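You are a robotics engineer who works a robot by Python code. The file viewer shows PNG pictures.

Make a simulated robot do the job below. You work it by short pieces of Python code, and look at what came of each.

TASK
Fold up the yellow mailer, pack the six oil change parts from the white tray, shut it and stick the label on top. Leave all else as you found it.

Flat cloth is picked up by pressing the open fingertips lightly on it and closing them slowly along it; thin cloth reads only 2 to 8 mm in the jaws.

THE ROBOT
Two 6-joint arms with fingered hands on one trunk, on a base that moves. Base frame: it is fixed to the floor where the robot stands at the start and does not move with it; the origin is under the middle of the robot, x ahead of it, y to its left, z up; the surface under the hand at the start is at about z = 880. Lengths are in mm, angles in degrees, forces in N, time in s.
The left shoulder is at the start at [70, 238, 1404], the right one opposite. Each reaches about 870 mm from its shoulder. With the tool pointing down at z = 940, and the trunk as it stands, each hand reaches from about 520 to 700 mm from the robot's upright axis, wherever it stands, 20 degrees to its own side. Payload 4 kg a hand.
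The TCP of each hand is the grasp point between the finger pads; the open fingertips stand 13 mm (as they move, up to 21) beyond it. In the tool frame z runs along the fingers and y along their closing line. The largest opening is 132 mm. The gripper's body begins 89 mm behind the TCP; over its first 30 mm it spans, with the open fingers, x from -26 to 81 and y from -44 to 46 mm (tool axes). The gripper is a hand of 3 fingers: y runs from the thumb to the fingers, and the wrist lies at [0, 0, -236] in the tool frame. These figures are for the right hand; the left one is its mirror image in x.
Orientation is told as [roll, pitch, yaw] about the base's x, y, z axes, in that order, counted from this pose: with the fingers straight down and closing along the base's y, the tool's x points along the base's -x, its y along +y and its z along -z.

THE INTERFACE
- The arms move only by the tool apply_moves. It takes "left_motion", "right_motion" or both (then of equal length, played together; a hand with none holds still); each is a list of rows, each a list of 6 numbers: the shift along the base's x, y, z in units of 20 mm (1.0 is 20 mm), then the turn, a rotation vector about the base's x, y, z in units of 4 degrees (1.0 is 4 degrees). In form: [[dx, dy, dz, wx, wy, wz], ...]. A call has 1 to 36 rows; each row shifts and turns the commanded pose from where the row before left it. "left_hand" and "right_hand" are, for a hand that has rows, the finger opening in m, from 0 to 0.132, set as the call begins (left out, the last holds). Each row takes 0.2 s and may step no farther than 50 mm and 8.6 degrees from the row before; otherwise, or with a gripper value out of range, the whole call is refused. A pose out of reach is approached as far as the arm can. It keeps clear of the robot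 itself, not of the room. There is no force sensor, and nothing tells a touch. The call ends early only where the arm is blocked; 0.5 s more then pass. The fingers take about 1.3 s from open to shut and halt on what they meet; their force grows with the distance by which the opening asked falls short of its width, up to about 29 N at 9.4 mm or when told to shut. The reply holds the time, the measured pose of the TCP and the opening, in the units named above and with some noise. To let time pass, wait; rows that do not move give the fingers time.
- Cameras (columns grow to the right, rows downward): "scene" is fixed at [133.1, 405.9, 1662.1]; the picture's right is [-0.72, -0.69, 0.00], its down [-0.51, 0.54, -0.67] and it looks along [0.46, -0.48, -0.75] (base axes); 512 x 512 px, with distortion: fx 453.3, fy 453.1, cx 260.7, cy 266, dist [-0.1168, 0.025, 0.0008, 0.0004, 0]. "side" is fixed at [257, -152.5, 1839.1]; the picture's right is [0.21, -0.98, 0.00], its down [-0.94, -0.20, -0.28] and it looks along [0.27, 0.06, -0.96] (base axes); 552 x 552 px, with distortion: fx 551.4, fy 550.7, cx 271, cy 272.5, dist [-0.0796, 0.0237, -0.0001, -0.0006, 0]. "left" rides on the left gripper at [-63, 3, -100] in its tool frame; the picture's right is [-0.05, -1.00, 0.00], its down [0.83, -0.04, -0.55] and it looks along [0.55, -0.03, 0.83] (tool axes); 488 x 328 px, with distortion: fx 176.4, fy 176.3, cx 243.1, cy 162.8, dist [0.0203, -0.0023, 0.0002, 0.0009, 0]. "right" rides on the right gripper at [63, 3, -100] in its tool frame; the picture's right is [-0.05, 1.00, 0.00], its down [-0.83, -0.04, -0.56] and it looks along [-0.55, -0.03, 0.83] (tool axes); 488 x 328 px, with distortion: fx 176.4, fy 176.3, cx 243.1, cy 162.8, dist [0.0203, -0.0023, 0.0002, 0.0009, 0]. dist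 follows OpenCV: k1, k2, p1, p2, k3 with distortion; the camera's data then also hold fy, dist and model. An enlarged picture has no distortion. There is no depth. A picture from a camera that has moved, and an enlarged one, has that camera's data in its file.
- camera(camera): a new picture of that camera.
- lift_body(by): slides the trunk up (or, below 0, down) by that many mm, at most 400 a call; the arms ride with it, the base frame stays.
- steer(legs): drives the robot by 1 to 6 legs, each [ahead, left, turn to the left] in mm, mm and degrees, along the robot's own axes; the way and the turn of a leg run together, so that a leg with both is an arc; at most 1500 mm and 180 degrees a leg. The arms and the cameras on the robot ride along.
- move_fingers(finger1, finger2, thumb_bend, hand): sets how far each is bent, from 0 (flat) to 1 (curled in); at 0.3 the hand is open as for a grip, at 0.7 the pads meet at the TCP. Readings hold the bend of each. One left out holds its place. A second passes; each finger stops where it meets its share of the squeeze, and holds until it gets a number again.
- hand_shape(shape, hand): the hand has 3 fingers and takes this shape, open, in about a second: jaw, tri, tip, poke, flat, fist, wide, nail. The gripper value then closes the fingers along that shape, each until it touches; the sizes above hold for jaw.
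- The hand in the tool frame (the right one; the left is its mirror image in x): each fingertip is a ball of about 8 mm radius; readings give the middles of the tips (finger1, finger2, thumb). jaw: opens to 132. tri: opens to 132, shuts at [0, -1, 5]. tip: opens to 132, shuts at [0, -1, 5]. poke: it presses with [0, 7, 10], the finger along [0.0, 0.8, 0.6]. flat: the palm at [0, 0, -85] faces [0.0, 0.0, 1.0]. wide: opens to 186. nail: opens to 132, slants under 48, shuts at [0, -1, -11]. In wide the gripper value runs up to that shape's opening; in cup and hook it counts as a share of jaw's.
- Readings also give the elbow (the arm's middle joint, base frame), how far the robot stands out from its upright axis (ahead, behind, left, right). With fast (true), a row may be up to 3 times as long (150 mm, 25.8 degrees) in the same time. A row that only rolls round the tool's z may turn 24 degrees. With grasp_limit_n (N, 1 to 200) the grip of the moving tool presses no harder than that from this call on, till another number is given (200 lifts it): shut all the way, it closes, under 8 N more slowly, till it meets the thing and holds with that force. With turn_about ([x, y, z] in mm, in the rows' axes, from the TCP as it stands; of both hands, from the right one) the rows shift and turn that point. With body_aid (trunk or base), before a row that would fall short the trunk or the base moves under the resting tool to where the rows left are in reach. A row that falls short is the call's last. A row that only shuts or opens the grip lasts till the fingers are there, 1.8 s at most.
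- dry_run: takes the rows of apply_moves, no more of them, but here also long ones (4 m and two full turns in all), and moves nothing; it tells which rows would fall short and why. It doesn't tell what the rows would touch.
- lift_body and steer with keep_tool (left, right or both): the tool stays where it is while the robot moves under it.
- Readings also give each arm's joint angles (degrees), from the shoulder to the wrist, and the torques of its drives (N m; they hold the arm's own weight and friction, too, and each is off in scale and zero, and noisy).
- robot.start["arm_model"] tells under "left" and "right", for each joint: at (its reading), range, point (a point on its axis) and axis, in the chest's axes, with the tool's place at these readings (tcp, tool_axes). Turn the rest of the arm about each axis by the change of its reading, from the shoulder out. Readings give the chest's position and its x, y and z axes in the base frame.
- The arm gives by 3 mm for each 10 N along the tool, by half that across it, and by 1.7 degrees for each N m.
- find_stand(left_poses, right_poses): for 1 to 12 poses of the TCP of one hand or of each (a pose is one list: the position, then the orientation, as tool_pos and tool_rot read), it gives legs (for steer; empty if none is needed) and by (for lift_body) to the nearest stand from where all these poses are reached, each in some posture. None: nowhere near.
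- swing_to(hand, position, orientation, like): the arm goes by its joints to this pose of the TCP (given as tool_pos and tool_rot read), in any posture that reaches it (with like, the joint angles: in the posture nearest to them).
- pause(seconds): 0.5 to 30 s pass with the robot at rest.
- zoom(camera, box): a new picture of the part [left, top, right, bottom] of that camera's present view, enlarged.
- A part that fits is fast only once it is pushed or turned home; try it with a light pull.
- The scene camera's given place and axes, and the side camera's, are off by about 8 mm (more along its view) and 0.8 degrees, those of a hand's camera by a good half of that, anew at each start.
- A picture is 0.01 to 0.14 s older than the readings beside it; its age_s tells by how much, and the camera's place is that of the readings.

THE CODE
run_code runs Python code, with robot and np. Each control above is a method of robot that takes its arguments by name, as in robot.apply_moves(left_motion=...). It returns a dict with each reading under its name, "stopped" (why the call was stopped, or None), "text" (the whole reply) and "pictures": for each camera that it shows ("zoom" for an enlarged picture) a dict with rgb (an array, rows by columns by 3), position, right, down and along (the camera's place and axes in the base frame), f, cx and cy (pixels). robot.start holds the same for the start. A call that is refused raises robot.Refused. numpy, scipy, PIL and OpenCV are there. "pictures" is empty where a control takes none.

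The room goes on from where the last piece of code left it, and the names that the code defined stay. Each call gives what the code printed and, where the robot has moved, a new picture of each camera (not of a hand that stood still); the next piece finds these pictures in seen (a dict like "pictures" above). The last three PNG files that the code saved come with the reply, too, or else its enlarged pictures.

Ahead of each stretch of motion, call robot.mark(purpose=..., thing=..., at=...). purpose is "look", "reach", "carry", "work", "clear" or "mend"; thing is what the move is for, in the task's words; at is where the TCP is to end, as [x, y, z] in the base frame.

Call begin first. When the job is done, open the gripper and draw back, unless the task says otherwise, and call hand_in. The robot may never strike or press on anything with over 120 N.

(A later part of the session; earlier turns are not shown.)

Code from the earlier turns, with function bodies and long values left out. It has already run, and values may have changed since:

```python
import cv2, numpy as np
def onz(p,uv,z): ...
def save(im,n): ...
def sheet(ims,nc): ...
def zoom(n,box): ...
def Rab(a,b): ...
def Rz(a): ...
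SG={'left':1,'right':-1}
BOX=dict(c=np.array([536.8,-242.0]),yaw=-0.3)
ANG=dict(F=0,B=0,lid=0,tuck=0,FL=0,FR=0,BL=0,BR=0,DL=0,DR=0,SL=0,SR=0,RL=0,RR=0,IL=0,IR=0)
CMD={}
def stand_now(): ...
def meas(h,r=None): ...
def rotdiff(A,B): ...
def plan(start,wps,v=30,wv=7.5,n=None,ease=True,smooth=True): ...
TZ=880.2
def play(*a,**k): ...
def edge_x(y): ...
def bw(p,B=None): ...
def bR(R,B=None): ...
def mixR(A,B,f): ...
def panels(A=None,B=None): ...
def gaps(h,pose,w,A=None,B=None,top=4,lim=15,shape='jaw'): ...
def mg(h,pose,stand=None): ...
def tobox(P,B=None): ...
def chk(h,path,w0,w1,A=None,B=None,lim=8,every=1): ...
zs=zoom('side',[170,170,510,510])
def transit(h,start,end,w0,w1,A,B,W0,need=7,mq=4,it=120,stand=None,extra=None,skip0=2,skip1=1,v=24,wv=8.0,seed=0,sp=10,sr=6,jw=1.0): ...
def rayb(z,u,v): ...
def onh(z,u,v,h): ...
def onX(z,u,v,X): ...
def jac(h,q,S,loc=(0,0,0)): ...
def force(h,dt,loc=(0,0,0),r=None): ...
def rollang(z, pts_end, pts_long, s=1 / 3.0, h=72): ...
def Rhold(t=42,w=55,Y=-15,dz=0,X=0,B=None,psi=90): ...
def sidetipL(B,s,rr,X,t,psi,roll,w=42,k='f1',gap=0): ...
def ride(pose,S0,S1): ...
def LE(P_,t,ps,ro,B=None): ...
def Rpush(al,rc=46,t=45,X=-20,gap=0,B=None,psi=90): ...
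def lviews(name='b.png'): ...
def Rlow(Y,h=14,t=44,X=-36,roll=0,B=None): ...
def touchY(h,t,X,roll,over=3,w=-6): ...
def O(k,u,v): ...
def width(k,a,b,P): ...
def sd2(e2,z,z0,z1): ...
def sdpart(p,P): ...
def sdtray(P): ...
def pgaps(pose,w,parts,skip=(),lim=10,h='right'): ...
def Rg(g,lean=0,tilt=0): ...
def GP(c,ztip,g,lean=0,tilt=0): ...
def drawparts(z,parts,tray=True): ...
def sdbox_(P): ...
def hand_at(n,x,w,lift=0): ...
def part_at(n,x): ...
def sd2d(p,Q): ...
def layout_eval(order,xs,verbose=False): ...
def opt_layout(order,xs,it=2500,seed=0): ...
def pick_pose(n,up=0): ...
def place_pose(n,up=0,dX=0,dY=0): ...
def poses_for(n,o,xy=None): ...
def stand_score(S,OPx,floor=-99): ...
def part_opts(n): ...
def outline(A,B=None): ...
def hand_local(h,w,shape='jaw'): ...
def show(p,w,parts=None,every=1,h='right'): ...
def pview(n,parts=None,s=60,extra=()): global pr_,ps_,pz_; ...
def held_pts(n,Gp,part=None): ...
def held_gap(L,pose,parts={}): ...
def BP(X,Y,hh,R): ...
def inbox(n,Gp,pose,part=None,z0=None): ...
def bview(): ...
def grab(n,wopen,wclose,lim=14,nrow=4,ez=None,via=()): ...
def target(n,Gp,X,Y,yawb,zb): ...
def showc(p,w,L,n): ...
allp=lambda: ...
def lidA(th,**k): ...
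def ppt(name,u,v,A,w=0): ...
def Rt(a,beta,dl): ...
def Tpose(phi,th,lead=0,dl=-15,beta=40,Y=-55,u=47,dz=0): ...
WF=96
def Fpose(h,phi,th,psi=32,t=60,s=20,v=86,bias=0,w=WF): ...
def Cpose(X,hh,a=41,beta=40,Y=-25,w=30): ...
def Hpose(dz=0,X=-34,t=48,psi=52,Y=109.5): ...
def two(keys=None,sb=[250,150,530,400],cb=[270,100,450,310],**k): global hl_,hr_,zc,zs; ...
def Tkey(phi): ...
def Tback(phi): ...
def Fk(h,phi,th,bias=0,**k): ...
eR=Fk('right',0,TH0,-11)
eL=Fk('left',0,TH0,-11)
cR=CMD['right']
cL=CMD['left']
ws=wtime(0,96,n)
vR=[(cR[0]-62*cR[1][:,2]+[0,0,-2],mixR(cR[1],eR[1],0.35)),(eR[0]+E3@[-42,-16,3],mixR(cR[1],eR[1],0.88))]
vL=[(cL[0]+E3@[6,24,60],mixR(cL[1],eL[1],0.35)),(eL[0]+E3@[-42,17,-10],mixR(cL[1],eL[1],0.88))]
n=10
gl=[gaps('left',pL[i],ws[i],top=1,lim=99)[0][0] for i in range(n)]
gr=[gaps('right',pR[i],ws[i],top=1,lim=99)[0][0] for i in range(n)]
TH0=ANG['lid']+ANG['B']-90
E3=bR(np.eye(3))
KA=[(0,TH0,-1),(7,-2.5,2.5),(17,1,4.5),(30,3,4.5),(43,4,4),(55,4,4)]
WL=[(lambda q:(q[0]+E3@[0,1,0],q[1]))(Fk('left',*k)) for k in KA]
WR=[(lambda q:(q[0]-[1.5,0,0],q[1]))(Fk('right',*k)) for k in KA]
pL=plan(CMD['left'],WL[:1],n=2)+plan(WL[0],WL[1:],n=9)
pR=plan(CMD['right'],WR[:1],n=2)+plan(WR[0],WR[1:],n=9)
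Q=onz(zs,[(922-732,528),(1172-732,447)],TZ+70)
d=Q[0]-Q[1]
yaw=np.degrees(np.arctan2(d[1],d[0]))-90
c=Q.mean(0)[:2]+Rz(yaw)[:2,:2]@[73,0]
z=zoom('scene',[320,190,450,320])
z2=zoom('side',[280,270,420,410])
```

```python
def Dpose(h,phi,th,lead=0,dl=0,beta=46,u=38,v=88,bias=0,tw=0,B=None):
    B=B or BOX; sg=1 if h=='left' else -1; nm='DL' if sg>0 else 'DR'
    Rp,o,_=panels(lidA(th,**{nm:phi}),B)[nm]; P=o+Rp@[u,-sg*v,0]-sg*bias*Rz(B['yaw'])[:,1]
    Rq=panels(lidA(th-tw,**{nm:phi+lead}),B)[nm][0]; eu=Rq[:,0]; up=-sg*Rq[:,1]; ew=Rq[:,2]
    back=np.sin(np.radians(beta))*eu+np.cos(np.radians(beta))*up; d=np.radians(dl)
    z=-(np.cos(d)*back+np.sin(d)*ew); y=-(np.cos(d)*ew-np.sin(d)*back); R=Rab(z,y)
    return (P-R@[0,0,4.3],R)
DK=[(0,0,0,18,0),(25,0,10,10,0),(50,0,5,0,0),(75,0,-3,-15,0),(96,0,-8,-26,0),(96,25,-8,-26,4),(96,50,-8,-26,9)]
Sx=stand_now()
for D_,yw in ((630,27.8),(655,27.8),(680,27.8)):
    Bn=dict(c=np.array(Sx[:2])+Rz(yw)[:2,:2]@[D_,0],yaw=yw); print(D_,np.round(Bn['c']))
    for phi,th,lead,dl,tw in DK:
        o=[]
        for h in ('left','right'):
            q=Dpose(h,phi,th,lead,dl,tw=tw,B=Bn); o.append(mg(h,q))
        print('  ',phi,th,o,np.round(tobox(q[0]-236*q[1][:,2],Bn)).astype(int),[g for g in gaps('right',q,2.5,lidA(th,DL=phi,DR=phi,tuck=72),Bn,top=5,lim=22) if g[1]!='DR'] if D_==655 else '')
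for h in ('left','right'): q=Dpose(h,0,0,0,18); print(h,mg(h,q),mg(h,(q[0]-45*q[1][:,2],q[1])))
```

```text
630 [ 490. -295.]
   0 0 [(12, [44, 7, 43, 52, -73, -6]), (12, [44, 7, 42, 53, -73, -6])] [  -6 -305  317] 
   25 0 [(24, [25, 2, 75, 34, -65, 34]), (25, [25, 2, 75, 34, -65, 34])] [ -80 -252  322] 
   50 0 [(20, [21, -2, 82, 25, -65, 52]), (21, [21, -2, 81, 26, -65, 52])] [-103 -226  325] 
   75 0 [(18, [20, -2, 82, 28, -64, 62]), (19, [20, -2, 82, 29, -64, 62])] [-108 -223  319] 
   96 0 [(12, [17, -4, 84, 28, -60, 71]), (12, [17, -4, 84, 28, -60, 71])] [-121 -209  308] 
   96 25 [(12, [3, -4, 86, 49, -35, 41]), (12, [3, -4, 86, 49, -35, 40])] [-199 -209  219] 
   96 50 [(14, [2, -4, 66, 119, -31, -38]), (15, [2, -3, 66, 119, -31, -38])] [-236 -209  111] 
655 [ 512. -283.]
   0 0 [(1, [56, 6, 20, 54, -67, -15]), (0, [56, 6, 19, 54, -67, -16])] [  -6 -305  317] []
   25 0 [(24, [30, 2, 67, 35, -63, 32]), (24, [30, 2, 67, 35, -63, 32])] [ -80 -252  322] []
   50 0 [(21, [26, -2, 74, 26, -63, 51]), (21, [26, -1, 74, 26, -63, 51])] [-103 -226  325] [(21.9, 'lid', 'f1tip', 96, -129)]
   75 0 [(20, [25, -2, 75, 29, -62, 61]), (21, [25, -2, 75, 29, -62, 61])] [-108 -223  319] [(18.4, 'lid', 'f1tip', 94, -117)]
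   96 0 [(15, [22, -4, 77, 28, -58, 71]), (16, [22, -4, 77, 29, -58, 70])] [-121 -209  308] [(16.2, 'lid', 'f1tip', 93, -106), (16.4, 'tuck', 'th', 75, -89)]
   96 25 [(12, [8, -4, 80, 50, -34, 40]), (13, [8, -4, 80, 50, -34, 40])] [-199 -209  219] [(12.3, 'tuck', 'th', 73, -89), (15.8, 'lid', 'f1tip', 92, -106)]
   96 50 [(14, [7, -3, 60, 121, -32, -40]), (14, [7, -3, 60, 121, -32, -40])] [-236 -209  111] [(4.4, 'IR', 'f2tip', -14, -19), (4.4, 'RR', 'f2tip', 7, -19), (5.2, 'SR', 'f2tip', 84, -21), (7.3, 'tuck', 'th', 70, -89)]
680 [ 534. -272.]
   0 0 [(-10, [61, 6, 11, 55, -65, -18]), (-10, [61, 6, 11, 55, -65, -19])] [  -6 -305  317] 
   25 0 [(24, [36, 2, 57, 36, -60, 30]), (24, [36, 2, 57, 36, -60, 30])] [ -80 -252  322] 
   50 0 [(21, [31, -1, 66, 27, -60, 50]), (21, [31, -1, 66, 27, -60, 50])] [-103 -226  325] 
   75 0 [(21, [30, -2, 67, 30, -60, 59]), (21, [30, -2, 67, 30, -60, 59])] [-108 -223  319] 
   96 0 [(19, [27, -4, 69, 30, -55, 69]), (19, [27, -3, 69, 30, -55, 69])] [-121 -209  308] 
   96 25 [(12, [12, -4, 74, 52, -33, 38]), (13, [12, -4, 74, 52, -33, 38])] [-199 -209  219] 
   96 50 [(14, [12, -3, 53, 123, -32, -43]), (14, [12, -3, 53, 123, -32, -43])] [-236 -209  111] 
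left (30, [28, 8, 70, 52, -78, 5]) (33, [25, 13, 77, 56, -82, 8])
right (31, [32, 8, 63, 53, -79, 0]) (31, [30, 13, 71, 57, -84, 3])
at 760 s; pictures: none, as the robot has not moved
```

```python
ANG.update(DL=0,DR=2,tuck=72); E3=bR(np.eye(3))
for h in SG: CMD[h]=(0.5*(CMD[h][0]+meas(h)[0]),CMD[h][1])
PRE={}
for h in SG:
    q=Dpose(h,0,0,0,16); PRE[h]=(q[0]-46*q[1][:,2],q[1]); print(h,np.round(tobox(PRE[h][0])),gaps(h,PRE[h],50,top=2,lim=40),np.round(np.linalg.norm(rotdiff(PRE[h][1],CMD[h][1]))))
cL=CMD['left']; cR=CMD['right']
WL0=[(cL[0]+E3@[8,6,22],cL[1]),(cL[0]+E3@[-5,60,38],mixR(cL[1],PRE['left'][1],0.3)),(PRE['left'][0]+E3@[0,14,22],mixR(cL[1],PRE['left'][1],0.75))]
WR0=[(cR[0]+E3@[-2,-16,6],cR[1]),(PRE['right'][0]+E3@[4,-20,14],mixR(cR[1],PRE['right'][1],0.6))]
pL=transit('left',cL,PRE['left'],96,50,ANG,BOX,WL0,need=10,it=150,skip0=1,skip1=0,v=24,wv=8.0,sp=7,sr=4)
pR=transit('right',cR,PRE['right'],96,50,ANG,BOX,WR0,need=10,it=150,skip0=1,skip1=0,v=24,wv=8.0,sp=7,sr=4)
chk('left',pL,96,50,lim=25); chk('right',pR,96,50,lim=25)
```

```text
left [ 54. 175. 192.] [(28.9, 'DL', 'f2tip', 84, -114)] 64.0
right [  54. -175.  192.] [(28.3, 'DR', 'thtip', 64, 114)] 61.0
transit cost 291 rows 11 margin 20.5 gap 11.3
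transit cost 219 rows 11 margin 27.8 gap 10.1
0 [129  85 215] 80 (20, [25, -2, 77, 39, -57, -48]) [(4.4, 'DL', 'th', 29, -119), (20.6, 'lid', 'th', 119, 132)]
1 [125  98 223] 60 (23, [26, 0, 77, 43, -62, -43]) [(12.4, 'DL', 'th', 38, -131), (24.9, 'lid', 'th', 118, 126)]
2 [114 114 227] 50 (26, [27, 4, 78, 47, -67, -37]) [(12.0, 'DL', 'th', 31, -124)]
3 [100 130 230] 50 (29, [27, 7, 79, 52, -71, -31]) [(11.3, 'DL', 'th', 45, -130)]
4 [ 87 142 228] 50 (31, [27, 9, 79, 54, -75, -25]) [(12.9, 'DL', 'thtip', 40, -131)]
5 [ 71 153 218] 50 (33, [26, 11, 79, 56, -79, -20]) [(15.1, 'DL', 'thtip', 51, -126)]
6 [ 61 162 209] 50 (32, [27, 12, 77, 57, -82, -15]) [(22.8, 'DL', 'thtip', 58, -120)]
7 [ 57 167 203] 50 (32, [27, 12, 77, 57, -83, -9]) []
8 [ 55 171 197] 50 (31, [27, 13, 76, 57, -83, -2]) []
9 [ 54 174 193] 50 (31, [27, 13, 75, 57, -84, 4]) []
10 [ 54 175 192] 50 (31, [27, 13, 75, 56, -84, 8]) []
0 [  93 -161  203] 80 (27, [16, 5, 88, 38, -55, -38]) [(5.2, 'DR', 'thtip', 72, 89)]
1 [  87 -173  200] 60 (30, [17, 8, 88, 41, -59, -35]) [(10.8, 'DR', 'thtip', 77, 95)]
2 [  77 -178  197] 50 (32, [18, 9, 87, 42, -64, -30]) [(10.1, 'DR', 'thtip', 79, 98)]
3 [  67 -179  194] 50 (33, [19, 10, 87, 43, -69, -25]) [(13.8, 'DR', 'thtip', 80, 98)]
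4 [  61 -179  193] 50 (33, [21, 11, 85, 45, -74, -21]) [(18.3, 'DR', 'thtip', 78, 99)]
5 [  59 -178  192] 50 (34, [23, 11, 83, 47, -77, -16]) [(19.8, 'DR', 'thtip', 75, 101)]
6 [  57 -177  192] 50 (34, [25, 11, 80, 49, -79, -11]) [(21.7, 'DR', 'thtip', 72, 103)]
7 [  56 -176  192] 50 (33, [27, 12, 77, 51, -81, -7]) [(23.7, 'DR', 'thtip', 69, 106)]
8 [  55 -176  192] 50 (31, [29, 12, 74, 54, -83, -3]) []
9 [  54 -175  192] 50 (30, [31, 13, 70, 56, -85, 1]) []
10 [  54 -175  192] 50 (29, [32, 13, 68, 57, -86, 3]) []
at 760 s; pictures: none, as the robot has not moved
```

```python
robot.mark(purpose='mend',thing='dust flaps of the lid',at=[float(v) for v in Dpose('right',0,0,0,16)[0]])
r=play(left=pL,right=pR,lw=50,rw=50)
ANG.update(lid=-1,tuck=72)
two(('lid','tuck','DL','DR'),sb=[260,170,550,450],cb=[290,120,470,330])
```

```text
t 762.9 stopped None stand [ -67.2 -588.7   27.8   49.6]
left [ 405.  -144.8 1071.8] w 49.7 q [ 26  14  76  57 -84   8]  err [ 1.7  -1.04  0.08] rot [ 0.    0.   -0.08]
right [ 578.1 -449.4 1071.5] w 49.7 q [ 31  12  69  57 -86   3]  err [ 2.3  -0.46 -0.22] rot [0.05 0.11 0.1 ]
box [ 442.45 -322.65   29.53] {'lid': (-3.9, 98), 'tuck': (79.0, 150), 'DL': (-0.2, 72), 'DR': (1.0, 49)} n 688 rms 1.11
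left [[87.9, 168.2, 202.7], [88.1, 184.0, 185.9], [23.4, 164.7, 182.3]]
right [[88.7, -172.5, 202.5], [88.9, -188.7, 185.3], [23.7, -167.1, 182.3]]
at 763 s; pictures: scene, right, left, side, a.png
```

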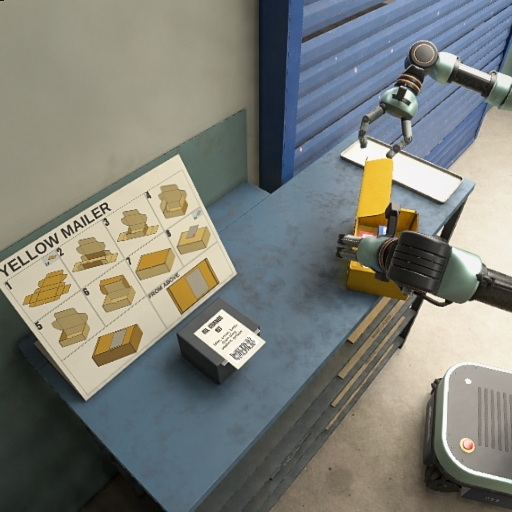

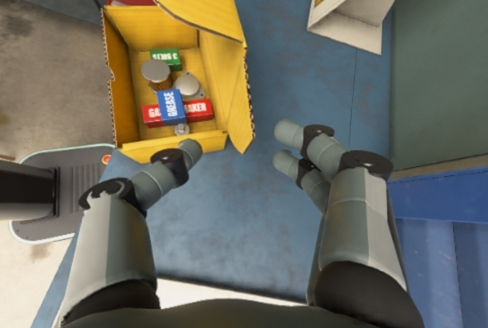

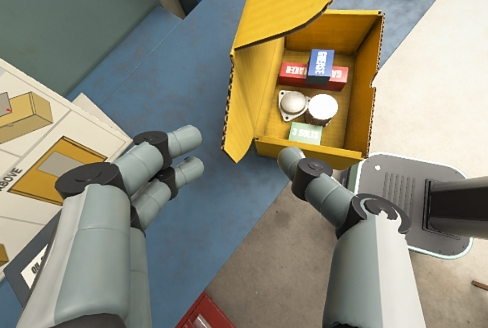

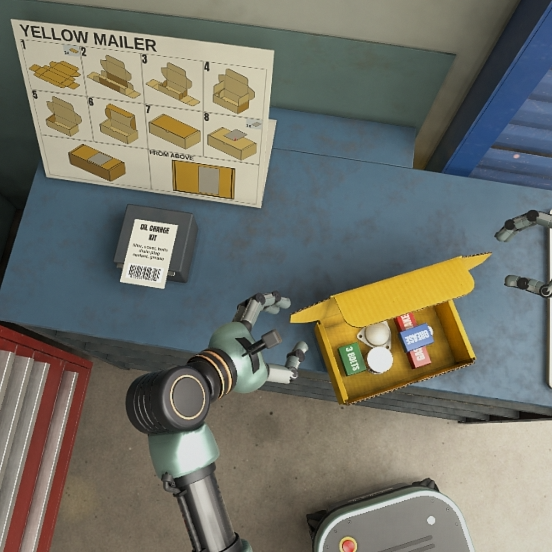

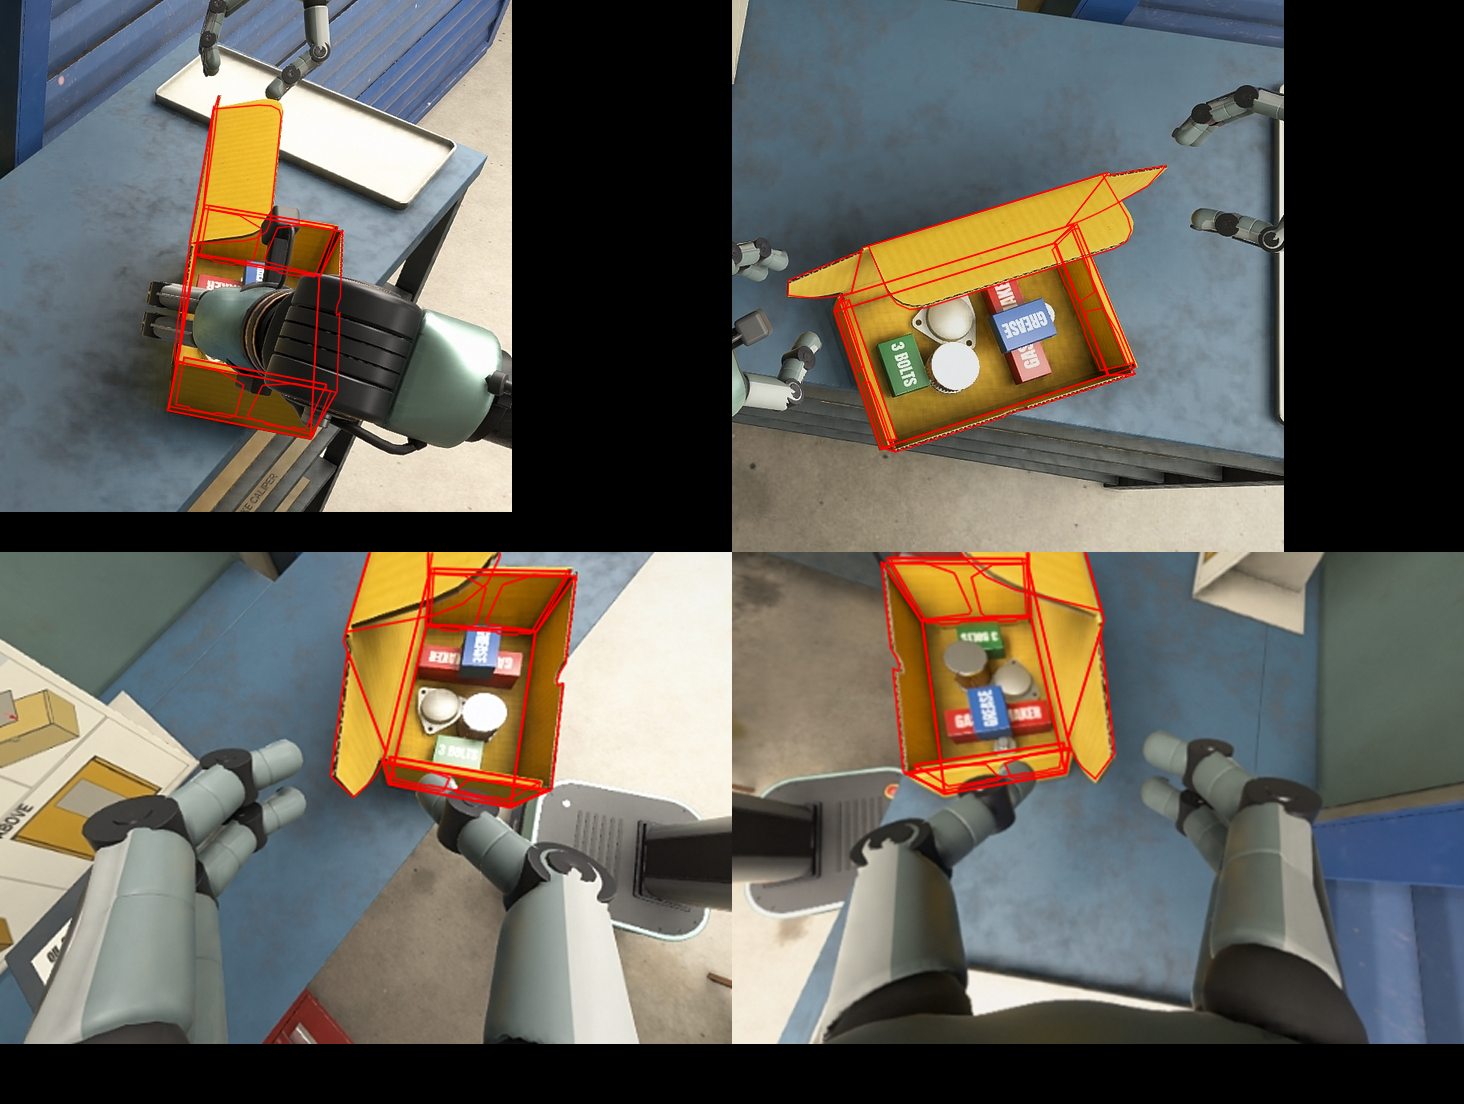

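```python
ANG.update(tuck=71); TH0=ANG['lid']+ANG['B']-90
P={}
for h in SG:
    q=Dpose(h,0,TH0,0,16); e=(meas(h)[0]-CMD[h][0])*0.5; q=(q[0]-e,q[1])
    P[h]=plan(CMD[h],[(q[0]-26*q[1][:,2]+E3@[5,0,0],q[1]),q],n=4); chk(h,P[h],50,36,lim=20)
r=play(left=P['left'],right=P['right'],lw=36,rw=36,quiet=True)
r=play(left=[P['left'][-1]],right=[P['right'][-1]],lw=0,rw=0,grasp_limit_n=200)
two(('lid','DL','DR'),sb=[260,170,550,450],cb=[290,120,470,330])
```

```text
0 [ 62 170 188] 36 (30, [30, 12, 71, 55, -84, 7]) [(13.7, 'DL', 'f2tip', 78, -111)]
1 [ 74 163 179] 36 (30, [34, 10, 63, 53, -85, 7]) [(14.9, 'DL', 'f2tip', 70, -102)]
2 [ 76 152 167] 36 (29, [35, 9, 60, 52, -83, 6]) [(14.8, 'DL', 'thtip', 40, -89)]
3 [ 75 144 161] 36 (29, [34, 8, 60, 51, -82, 5]) [(15.0, 'DL', 'f2tip', 52, -84)]
0 [  62 -171  188] 36 (29, [34, 12, 63, 56, -86, 2]) [(15.3, 'DR', 'f2tip', 79, 112)]
1 [  73 -161  179] 36 (23, [39, 10, 55, 53, -86, 2]) [(15.1, 'DR', 'f2tip', 68, 102)]
2 [  76 -150  168] 36 (20, [39, 8, 52, 52, -84, 0]) [(14.6, 'DR', 'thtip', 38, 89)]
3 [  74 -143  161] 36 (20, [39, 8, 52, 52, -83, 0]) [(15.3, 'DR', 'f1tip', 33, 101)]
t 766.4 stopped None stand [ -67.2 -588.7   27.8   47.9]
left [ 437.2 -163.5 1041.8] w 0.0 q [ 33   8  62  52 -83   6]  err [ 1.02 -3.2   1.1 ] rot [ 0.09 -0.2  -0.23]
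right [ 578.4 -409.2 1040.3] w 0.9 q [ 39   7  53  52 -84   1]  err [ 1.07  1.06 -0.55] rot [0.37 0.24 0.05]
box [ 443.8  -323.81   29.42] {'lid': (-5.6, 90), 'DL': (-1.1, 27), 'DR': (1.0, 23)} n 569 rms 1.1
left [[82.7, 132.4, 167.9], [81.4, 149.4, 150.8], [68.5, 139.9, 159.3]]
right [[82.7, -129.6, 165.6], [81.2, -147.3, 149.0], [69.3, -137.0, 156.9]]
at 766 s; pictures: scene, right, left, side, a.png
```

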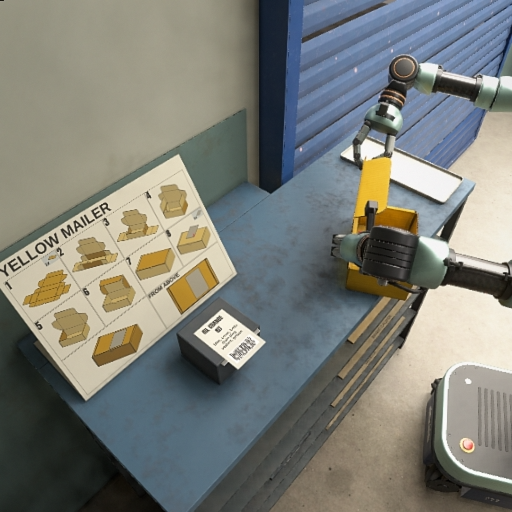

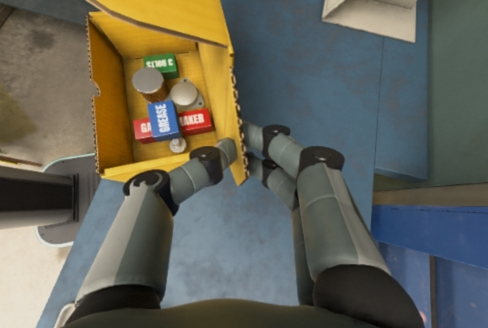

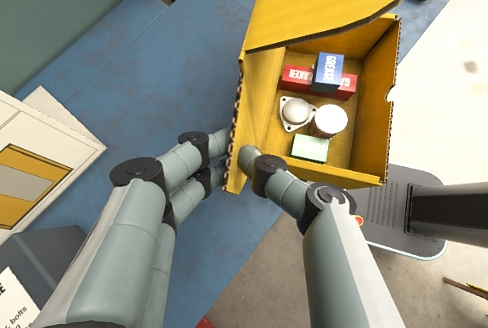

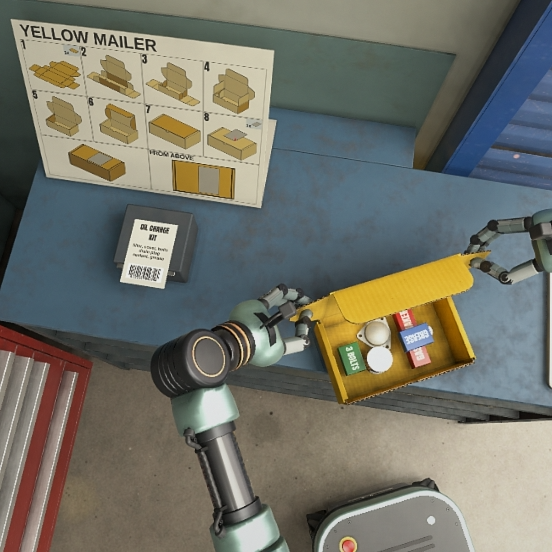

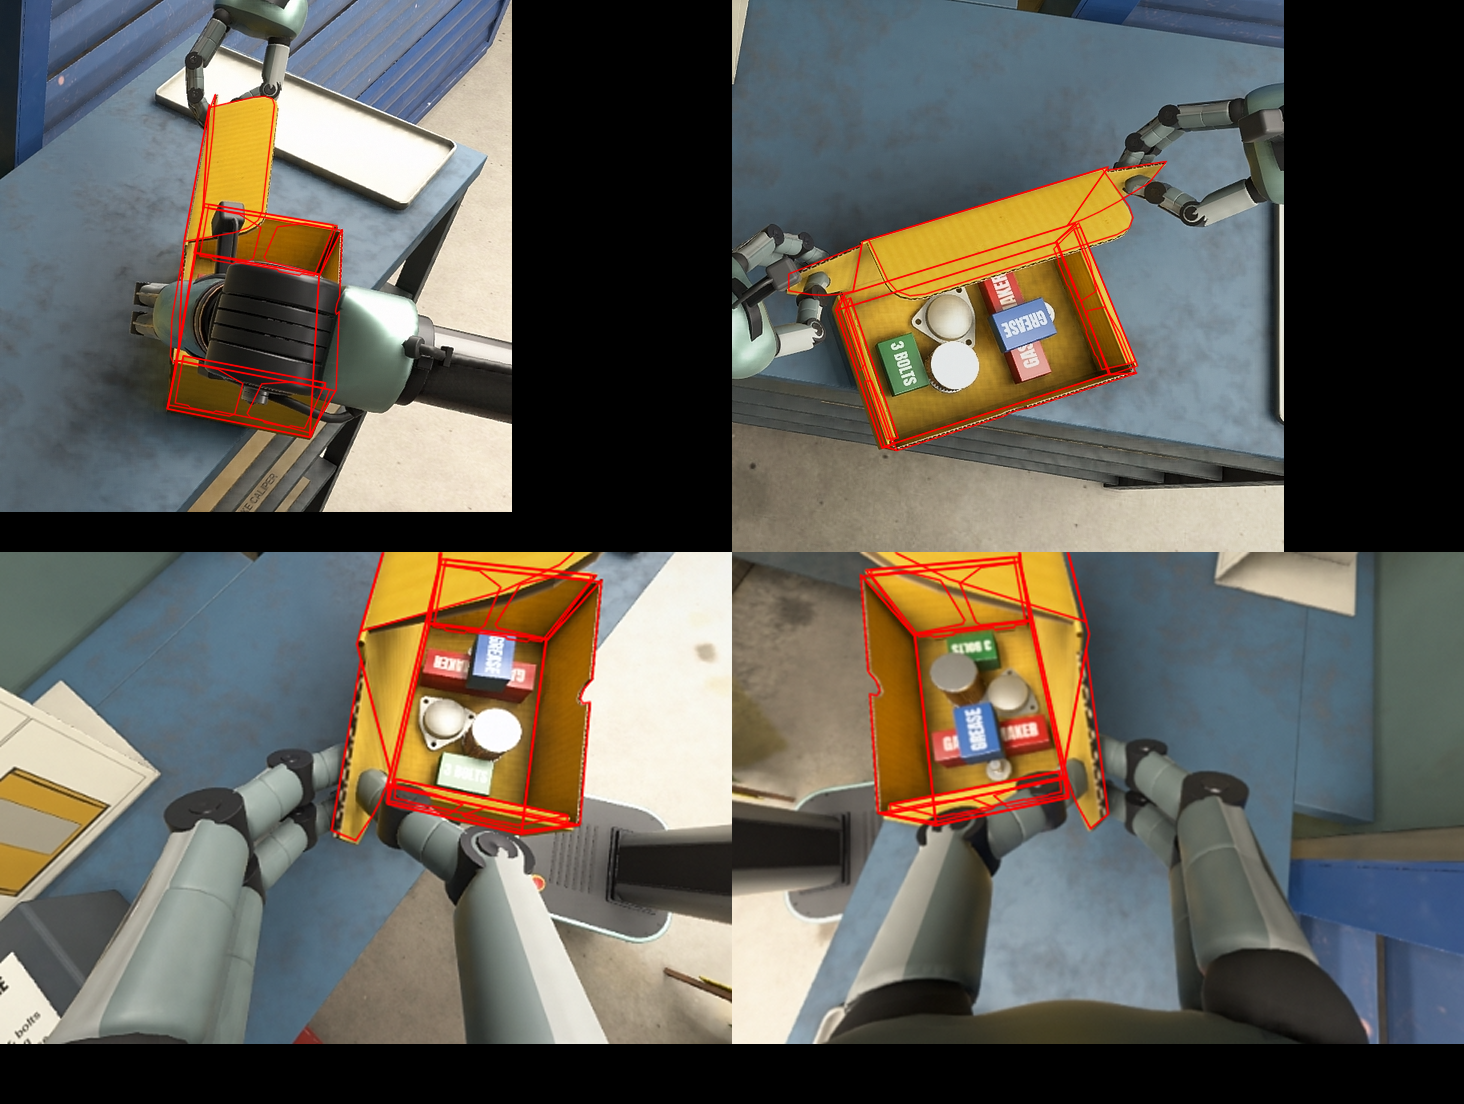

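```python
B0=dict(c=np.array([443.2,-323.2]),yaw=29.45); Bn=dict(c=np.array([495.,-292.5]),yaw=27.8)
def Bmix(f): return dict(c=B0['c']+(Bn['c']-B0['c'])*f,yaw=B0['yaw']+(Bn['yaw']-B0['yaw'])*f)
def Dk(h,phi,th,B=None,bias=None,tw=0):
    f=lambda ys:float(np.interp(phi,[0,10,25,50,75,96],ys))
    return Dpose(h,phi,th,f([0,7,11,6,-3,-8]),f([16,14,10,0,-15,-26]),u=f([38,37.5,37,37,37,37]),v=88.3,bias=f([0,1,2.5,3.5,3.5,3.5]) if bias is None else bias,B=B,tw=tw)
KS=[(5,-8,0.06),(10,-10,0.16),(18,-13,0.36),(28,-14,0.6),(42,-14,0.85),(55,-14,1)]
P={h:plan(CMD[h],[Dk(h,a,b_,Bmix(f)) for a,b_,f in KS],n=13) for h in SG}
print([mg('left',x)[0] for x in P['left']],[mg('right',x)[0] for x in P['right']])
robot.mark(purpose='work',thing='dust flaps of the lid',at=[float(v) for v in Dk('right',96,0,Bn)[0]])
r=play(left=P['left'],right=P['right'])
BOX.update(c=Bn['c'].copy(),yaw=Bn['yaw']); ANG.update(lid=-13,DL=55,DR=55)
two(('lid','DL','DR'),sb=[260,150,550,430],cb=[270,110,460,320])
```

```text
[30, 29, 29, 28, 27, 26, 25, 24, 23, 22, 21, 21, 20] [22, 24, 27, 28, 28, 27, 26, 25, 23, 23, 22, 21, 20]
t 769.3 stopped None stand [ -67.2 -588.7   27.8   47.9]
left [ 489.9 -155.8 1048.1] w 0.1 q [ 35  -2  67  23 -76  62]  err [0.25 1.61 1.45] rot [0.36 0.53 0.24]
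right [ 608.  -375.2 1047. ] w 1.5 q [ 35  -3  66  22 -76  62]  err [ 4.56 -1.96  0.35] rot [-0.45 -0.24 -0.69]
box [ 491.49 -298.6    28.16] {'lid': (-18.0, 110), 'DL': (31.3, 11), 'DR': (55.8, 32)} n 538 rms 0.79
left [[80.4, 128.3, 170.2], [63.0, 136.4, 156.2], [64.4, 121.2, 166.6]]
right [[80.2, -121.2, 169.2], [63.3, -130.8, 156.0], [64.3, -115.4, 164.9]]
at 769 s; pictures: scene, right, left, side, a.png
```

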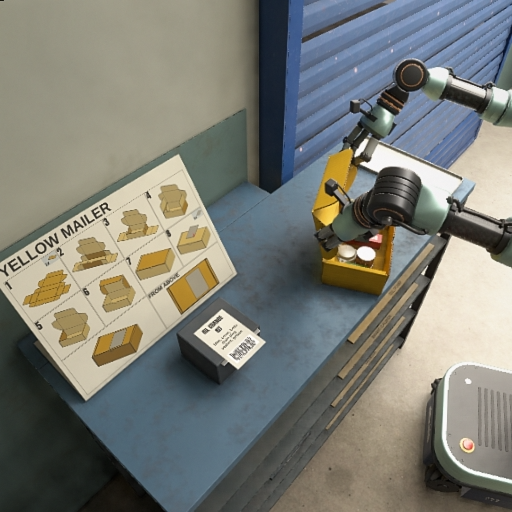

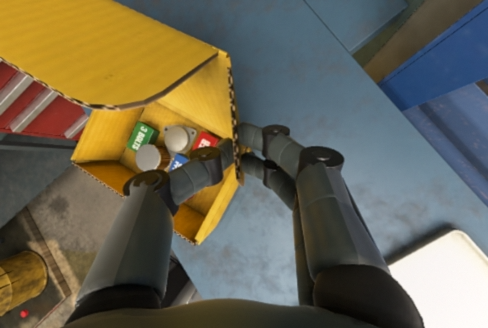

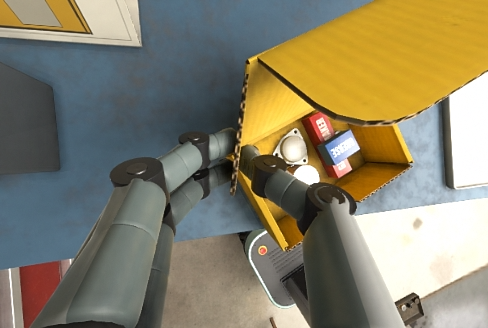

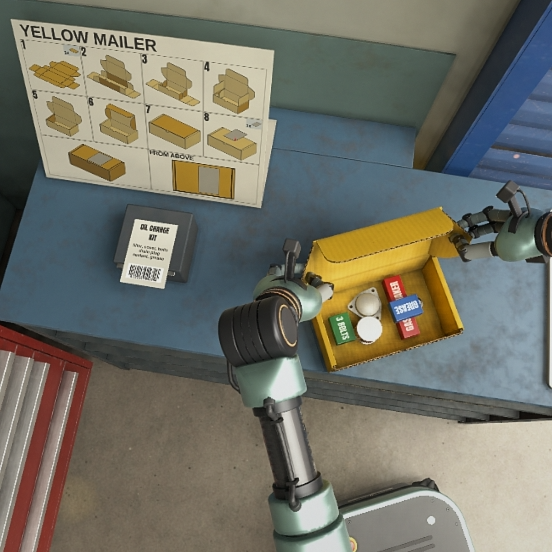

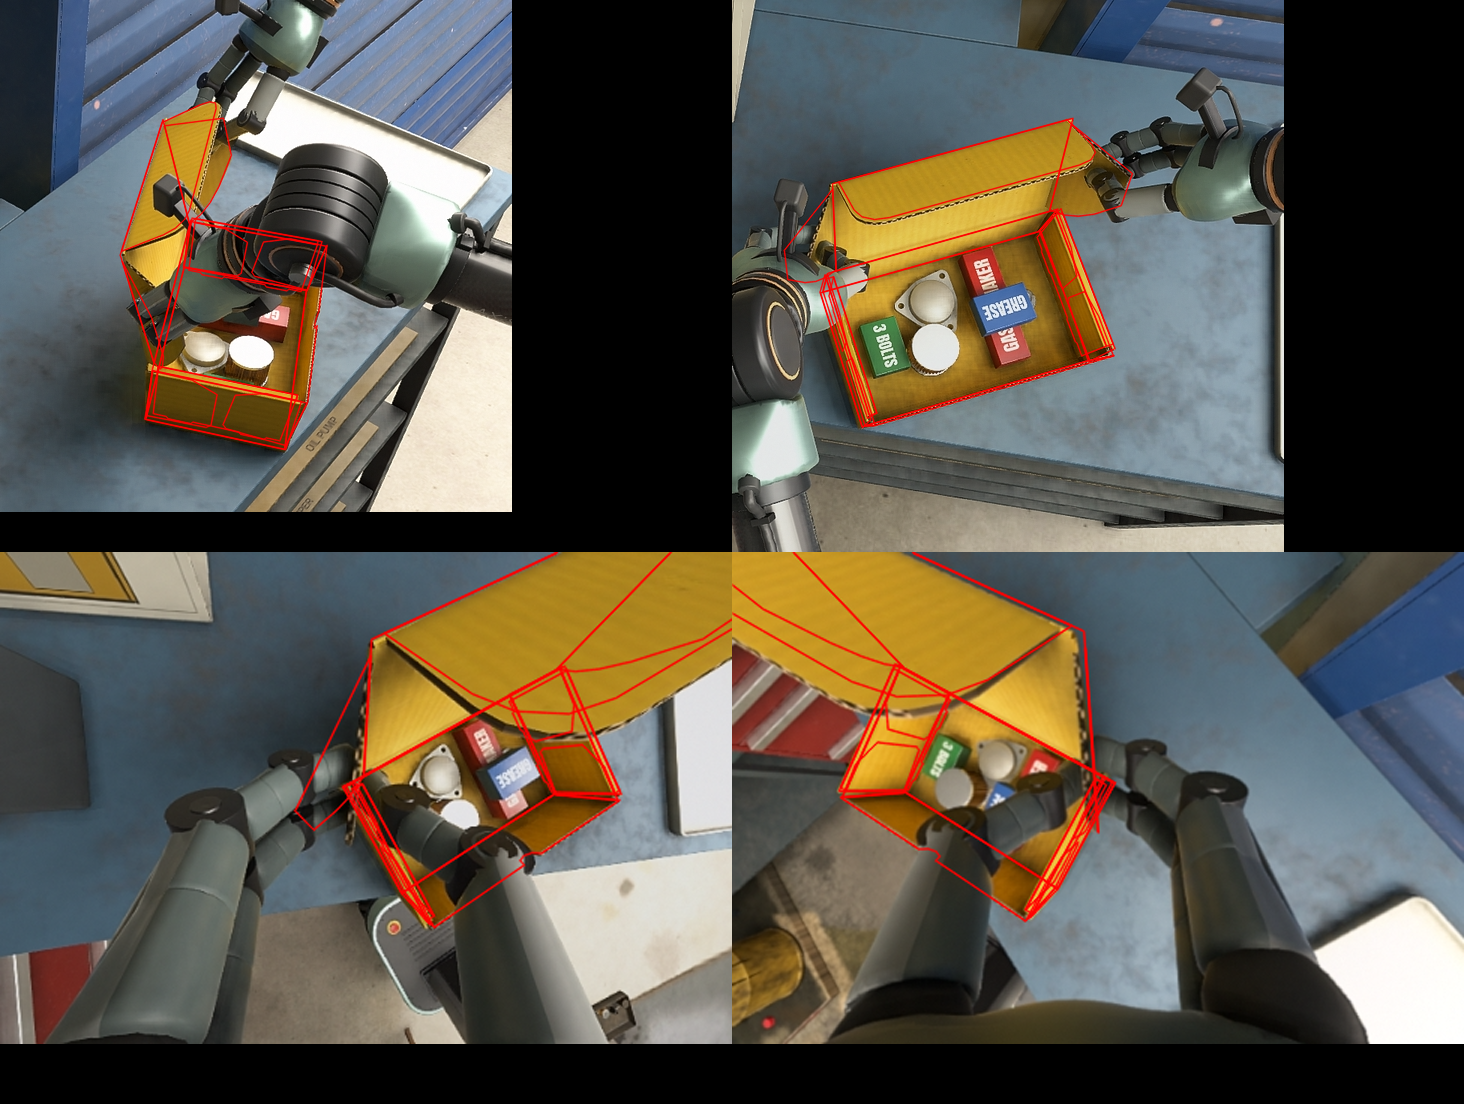

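```python
ANG.update(DL=52,tuck=72)
KS=[(65,-16),(76,-11),(87,-4),(97,4)]
P={h:plan(CMD[h],[(lambda q:(q[0]-([2,0,0] if h=='right' else 0),q[1]))(Dk(h,a,b_)) for a,b_ in KS],n=7) for h in SG}
print([mg('left',x)[0] for x in P['left']],[mg('right',x)[0] for x in P['right']])
r=play(left=P['left'],right=P['right'])
ANG.update(lid=5,DL=95,DR=95)
two(('lid','DL','DR','tuck'),sb=[260,150,550,430],cb=[270,110,460,320])
```

```text
[20, 20, 19, 17, 12, 7, 6] [21, 21, 21, 20, 16, 11, 10]
t 771.2 stopped None stand [ -67.3 -588.7   27.9   49. ]
left [ 463.  -196.6 1039.8] w 1.6 q [ 13  -6  88  25 -55  71]  err [-2.68  6.45  1.66] rot [1.01 0.4  1.22]
right [ 558.8 -379.2 1037.6] w 1.4 q [ 13  -6  88  26 -55  70]  err [ 4.1  -6.14 -0.54] rot [-0.86 -0.94 -1.6 ]
box [ 485.41 -303.37   27.93] {'lid': (0.1, 95), 'DL': (180.2, 55), 'DR': (101.8, 3), 'tuck': (82.1, 122)} n 476 rms 0.84
left [[44.5, 111.4, 164.9], [28.1, 111.7, 145.7], [31.4, 97.1, 158.4]]
right [[42.0, -105.8, 162.2], [27.4, -106.2, 144.4], [28.9, -92.0, 158.1]]
at 771 s; pictures: scene, right, left, side, a.png
```

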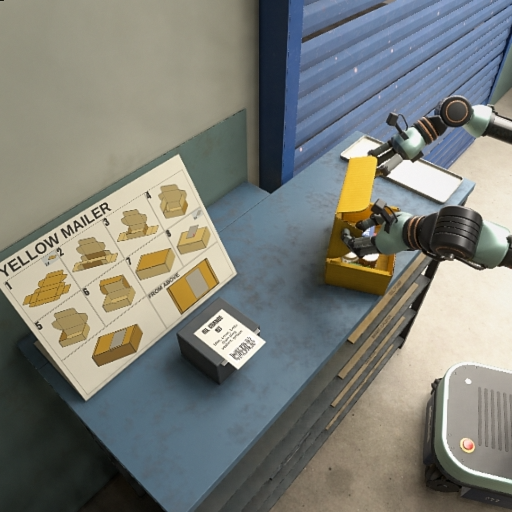

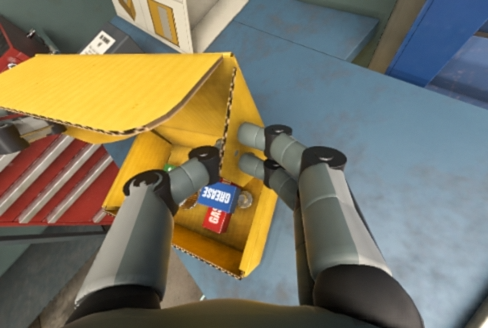

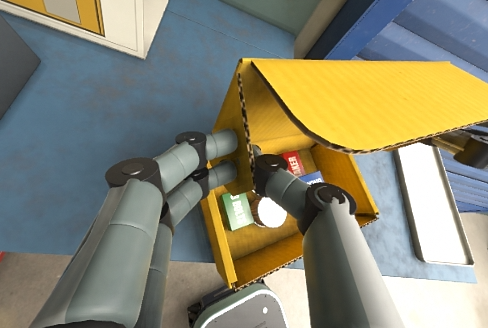

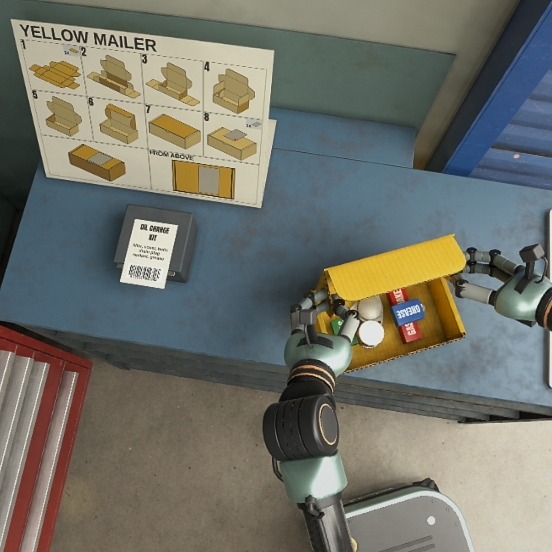

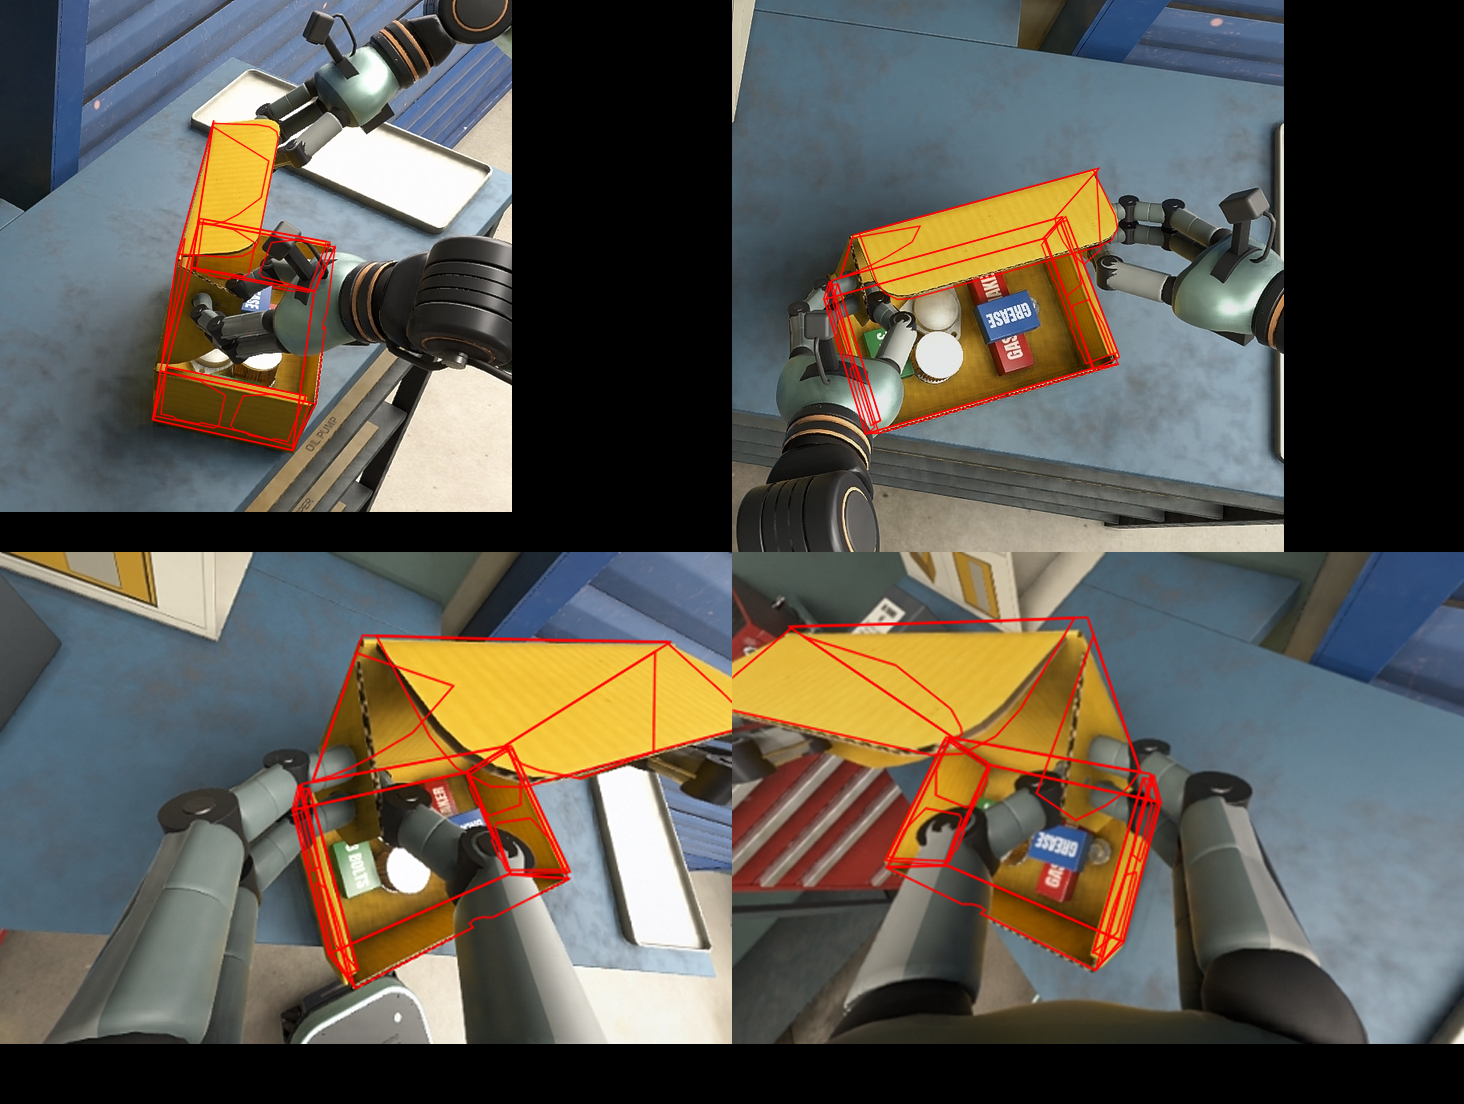

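```python
ANG.update(DL=87,DR=94,tuck=73,lid=1.5)
def Dk2(h,th,phi=102,tw=0,bias=6.0,cmp=2.0,dl=-29,lead=-15):
    k=1-cmp/96.
    return Dpose(h,phi,th,lead,dl,u=37*k,v=87.5*k,bias=bias,tw=tw)
for th,tw in ((8,0),(17,2),(30,4),(42,7),(50,9)):
    print(th,[mg(h,Dk2(h,th,tw=tw)) for h in ('left','right')])
print(np.round(rotdiff(Dk2('left',4)[1],CMD['left'][1]),1))
P={h:plan(CMD[h],[Dk2(h,8,100,bias=5,cmp=1),Dk2(h,17,tw=2)],n=4) for h in SG}
robot.mark(purpose='work',thing='lid with its dust flaps',at=[float(v) for v in Dk2('right',50,tw=9)[0]])
r=play(left=P['left'],right=P['right'])
ANG.update(lid=17,DL=97,DR=99)
two(('lid',),sb=[260,170,550,450],cb=[280,130,460,330])
```

```text
8 [(10, [11, -5, 85, 36, -52, 60]), (15, [11, -3, 86, 38, -52, 60])]
17 [(10, [7, -5, 86, 43, -44, 49]), (16, [7, -3, 86, 45, -44, 49])]
30 [(11, [2, -5, 82, 64, -33, 23]), (17, [2, -2, 82, 66, -33, 23])]
42 [(13, [1, -4, 74, 93, -30, -11]), (18, [1, -2, 74, 95, -31, -11])]
50 [(13, [2, -4, 66, 113, -34, -34]), (18, [2, -2, 66, 115, -34, -34])]
[-1.6 -0.8 -4.5]
t 772.4 stopped None stand [ -67.3 -588.7   27.9   50.1]
left [ 443.4 -211.5 1028.8] w 1.2 q [  5  -4  89  40 -42  52]  err [-4.54  8.52  5.24] rot [ 1.68 -0.5   2.73]
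right [ 538.8 -389.4 1027.6] w 2.7 q [  6  -4  88  42 -43  51]  err [ 5.43 -8.24  4.04] rot [-0.61 -1.36 -2.41]
box [ 489.32 -301.63   28.2 ] {'lid': (17.6, 147)} n 503 rms 1.31
left [[17.5, 110.3, 155.3], [5.4, 109.2, 134.0], [2.9, 95.6, 147.4]]
right [[15.1, -106.6, 154.0], [5.0, -107.2, 132.8], [1.5, -92.6, 146.6]]
at 772 s; pictures: scene, right, left, side, a.png
```

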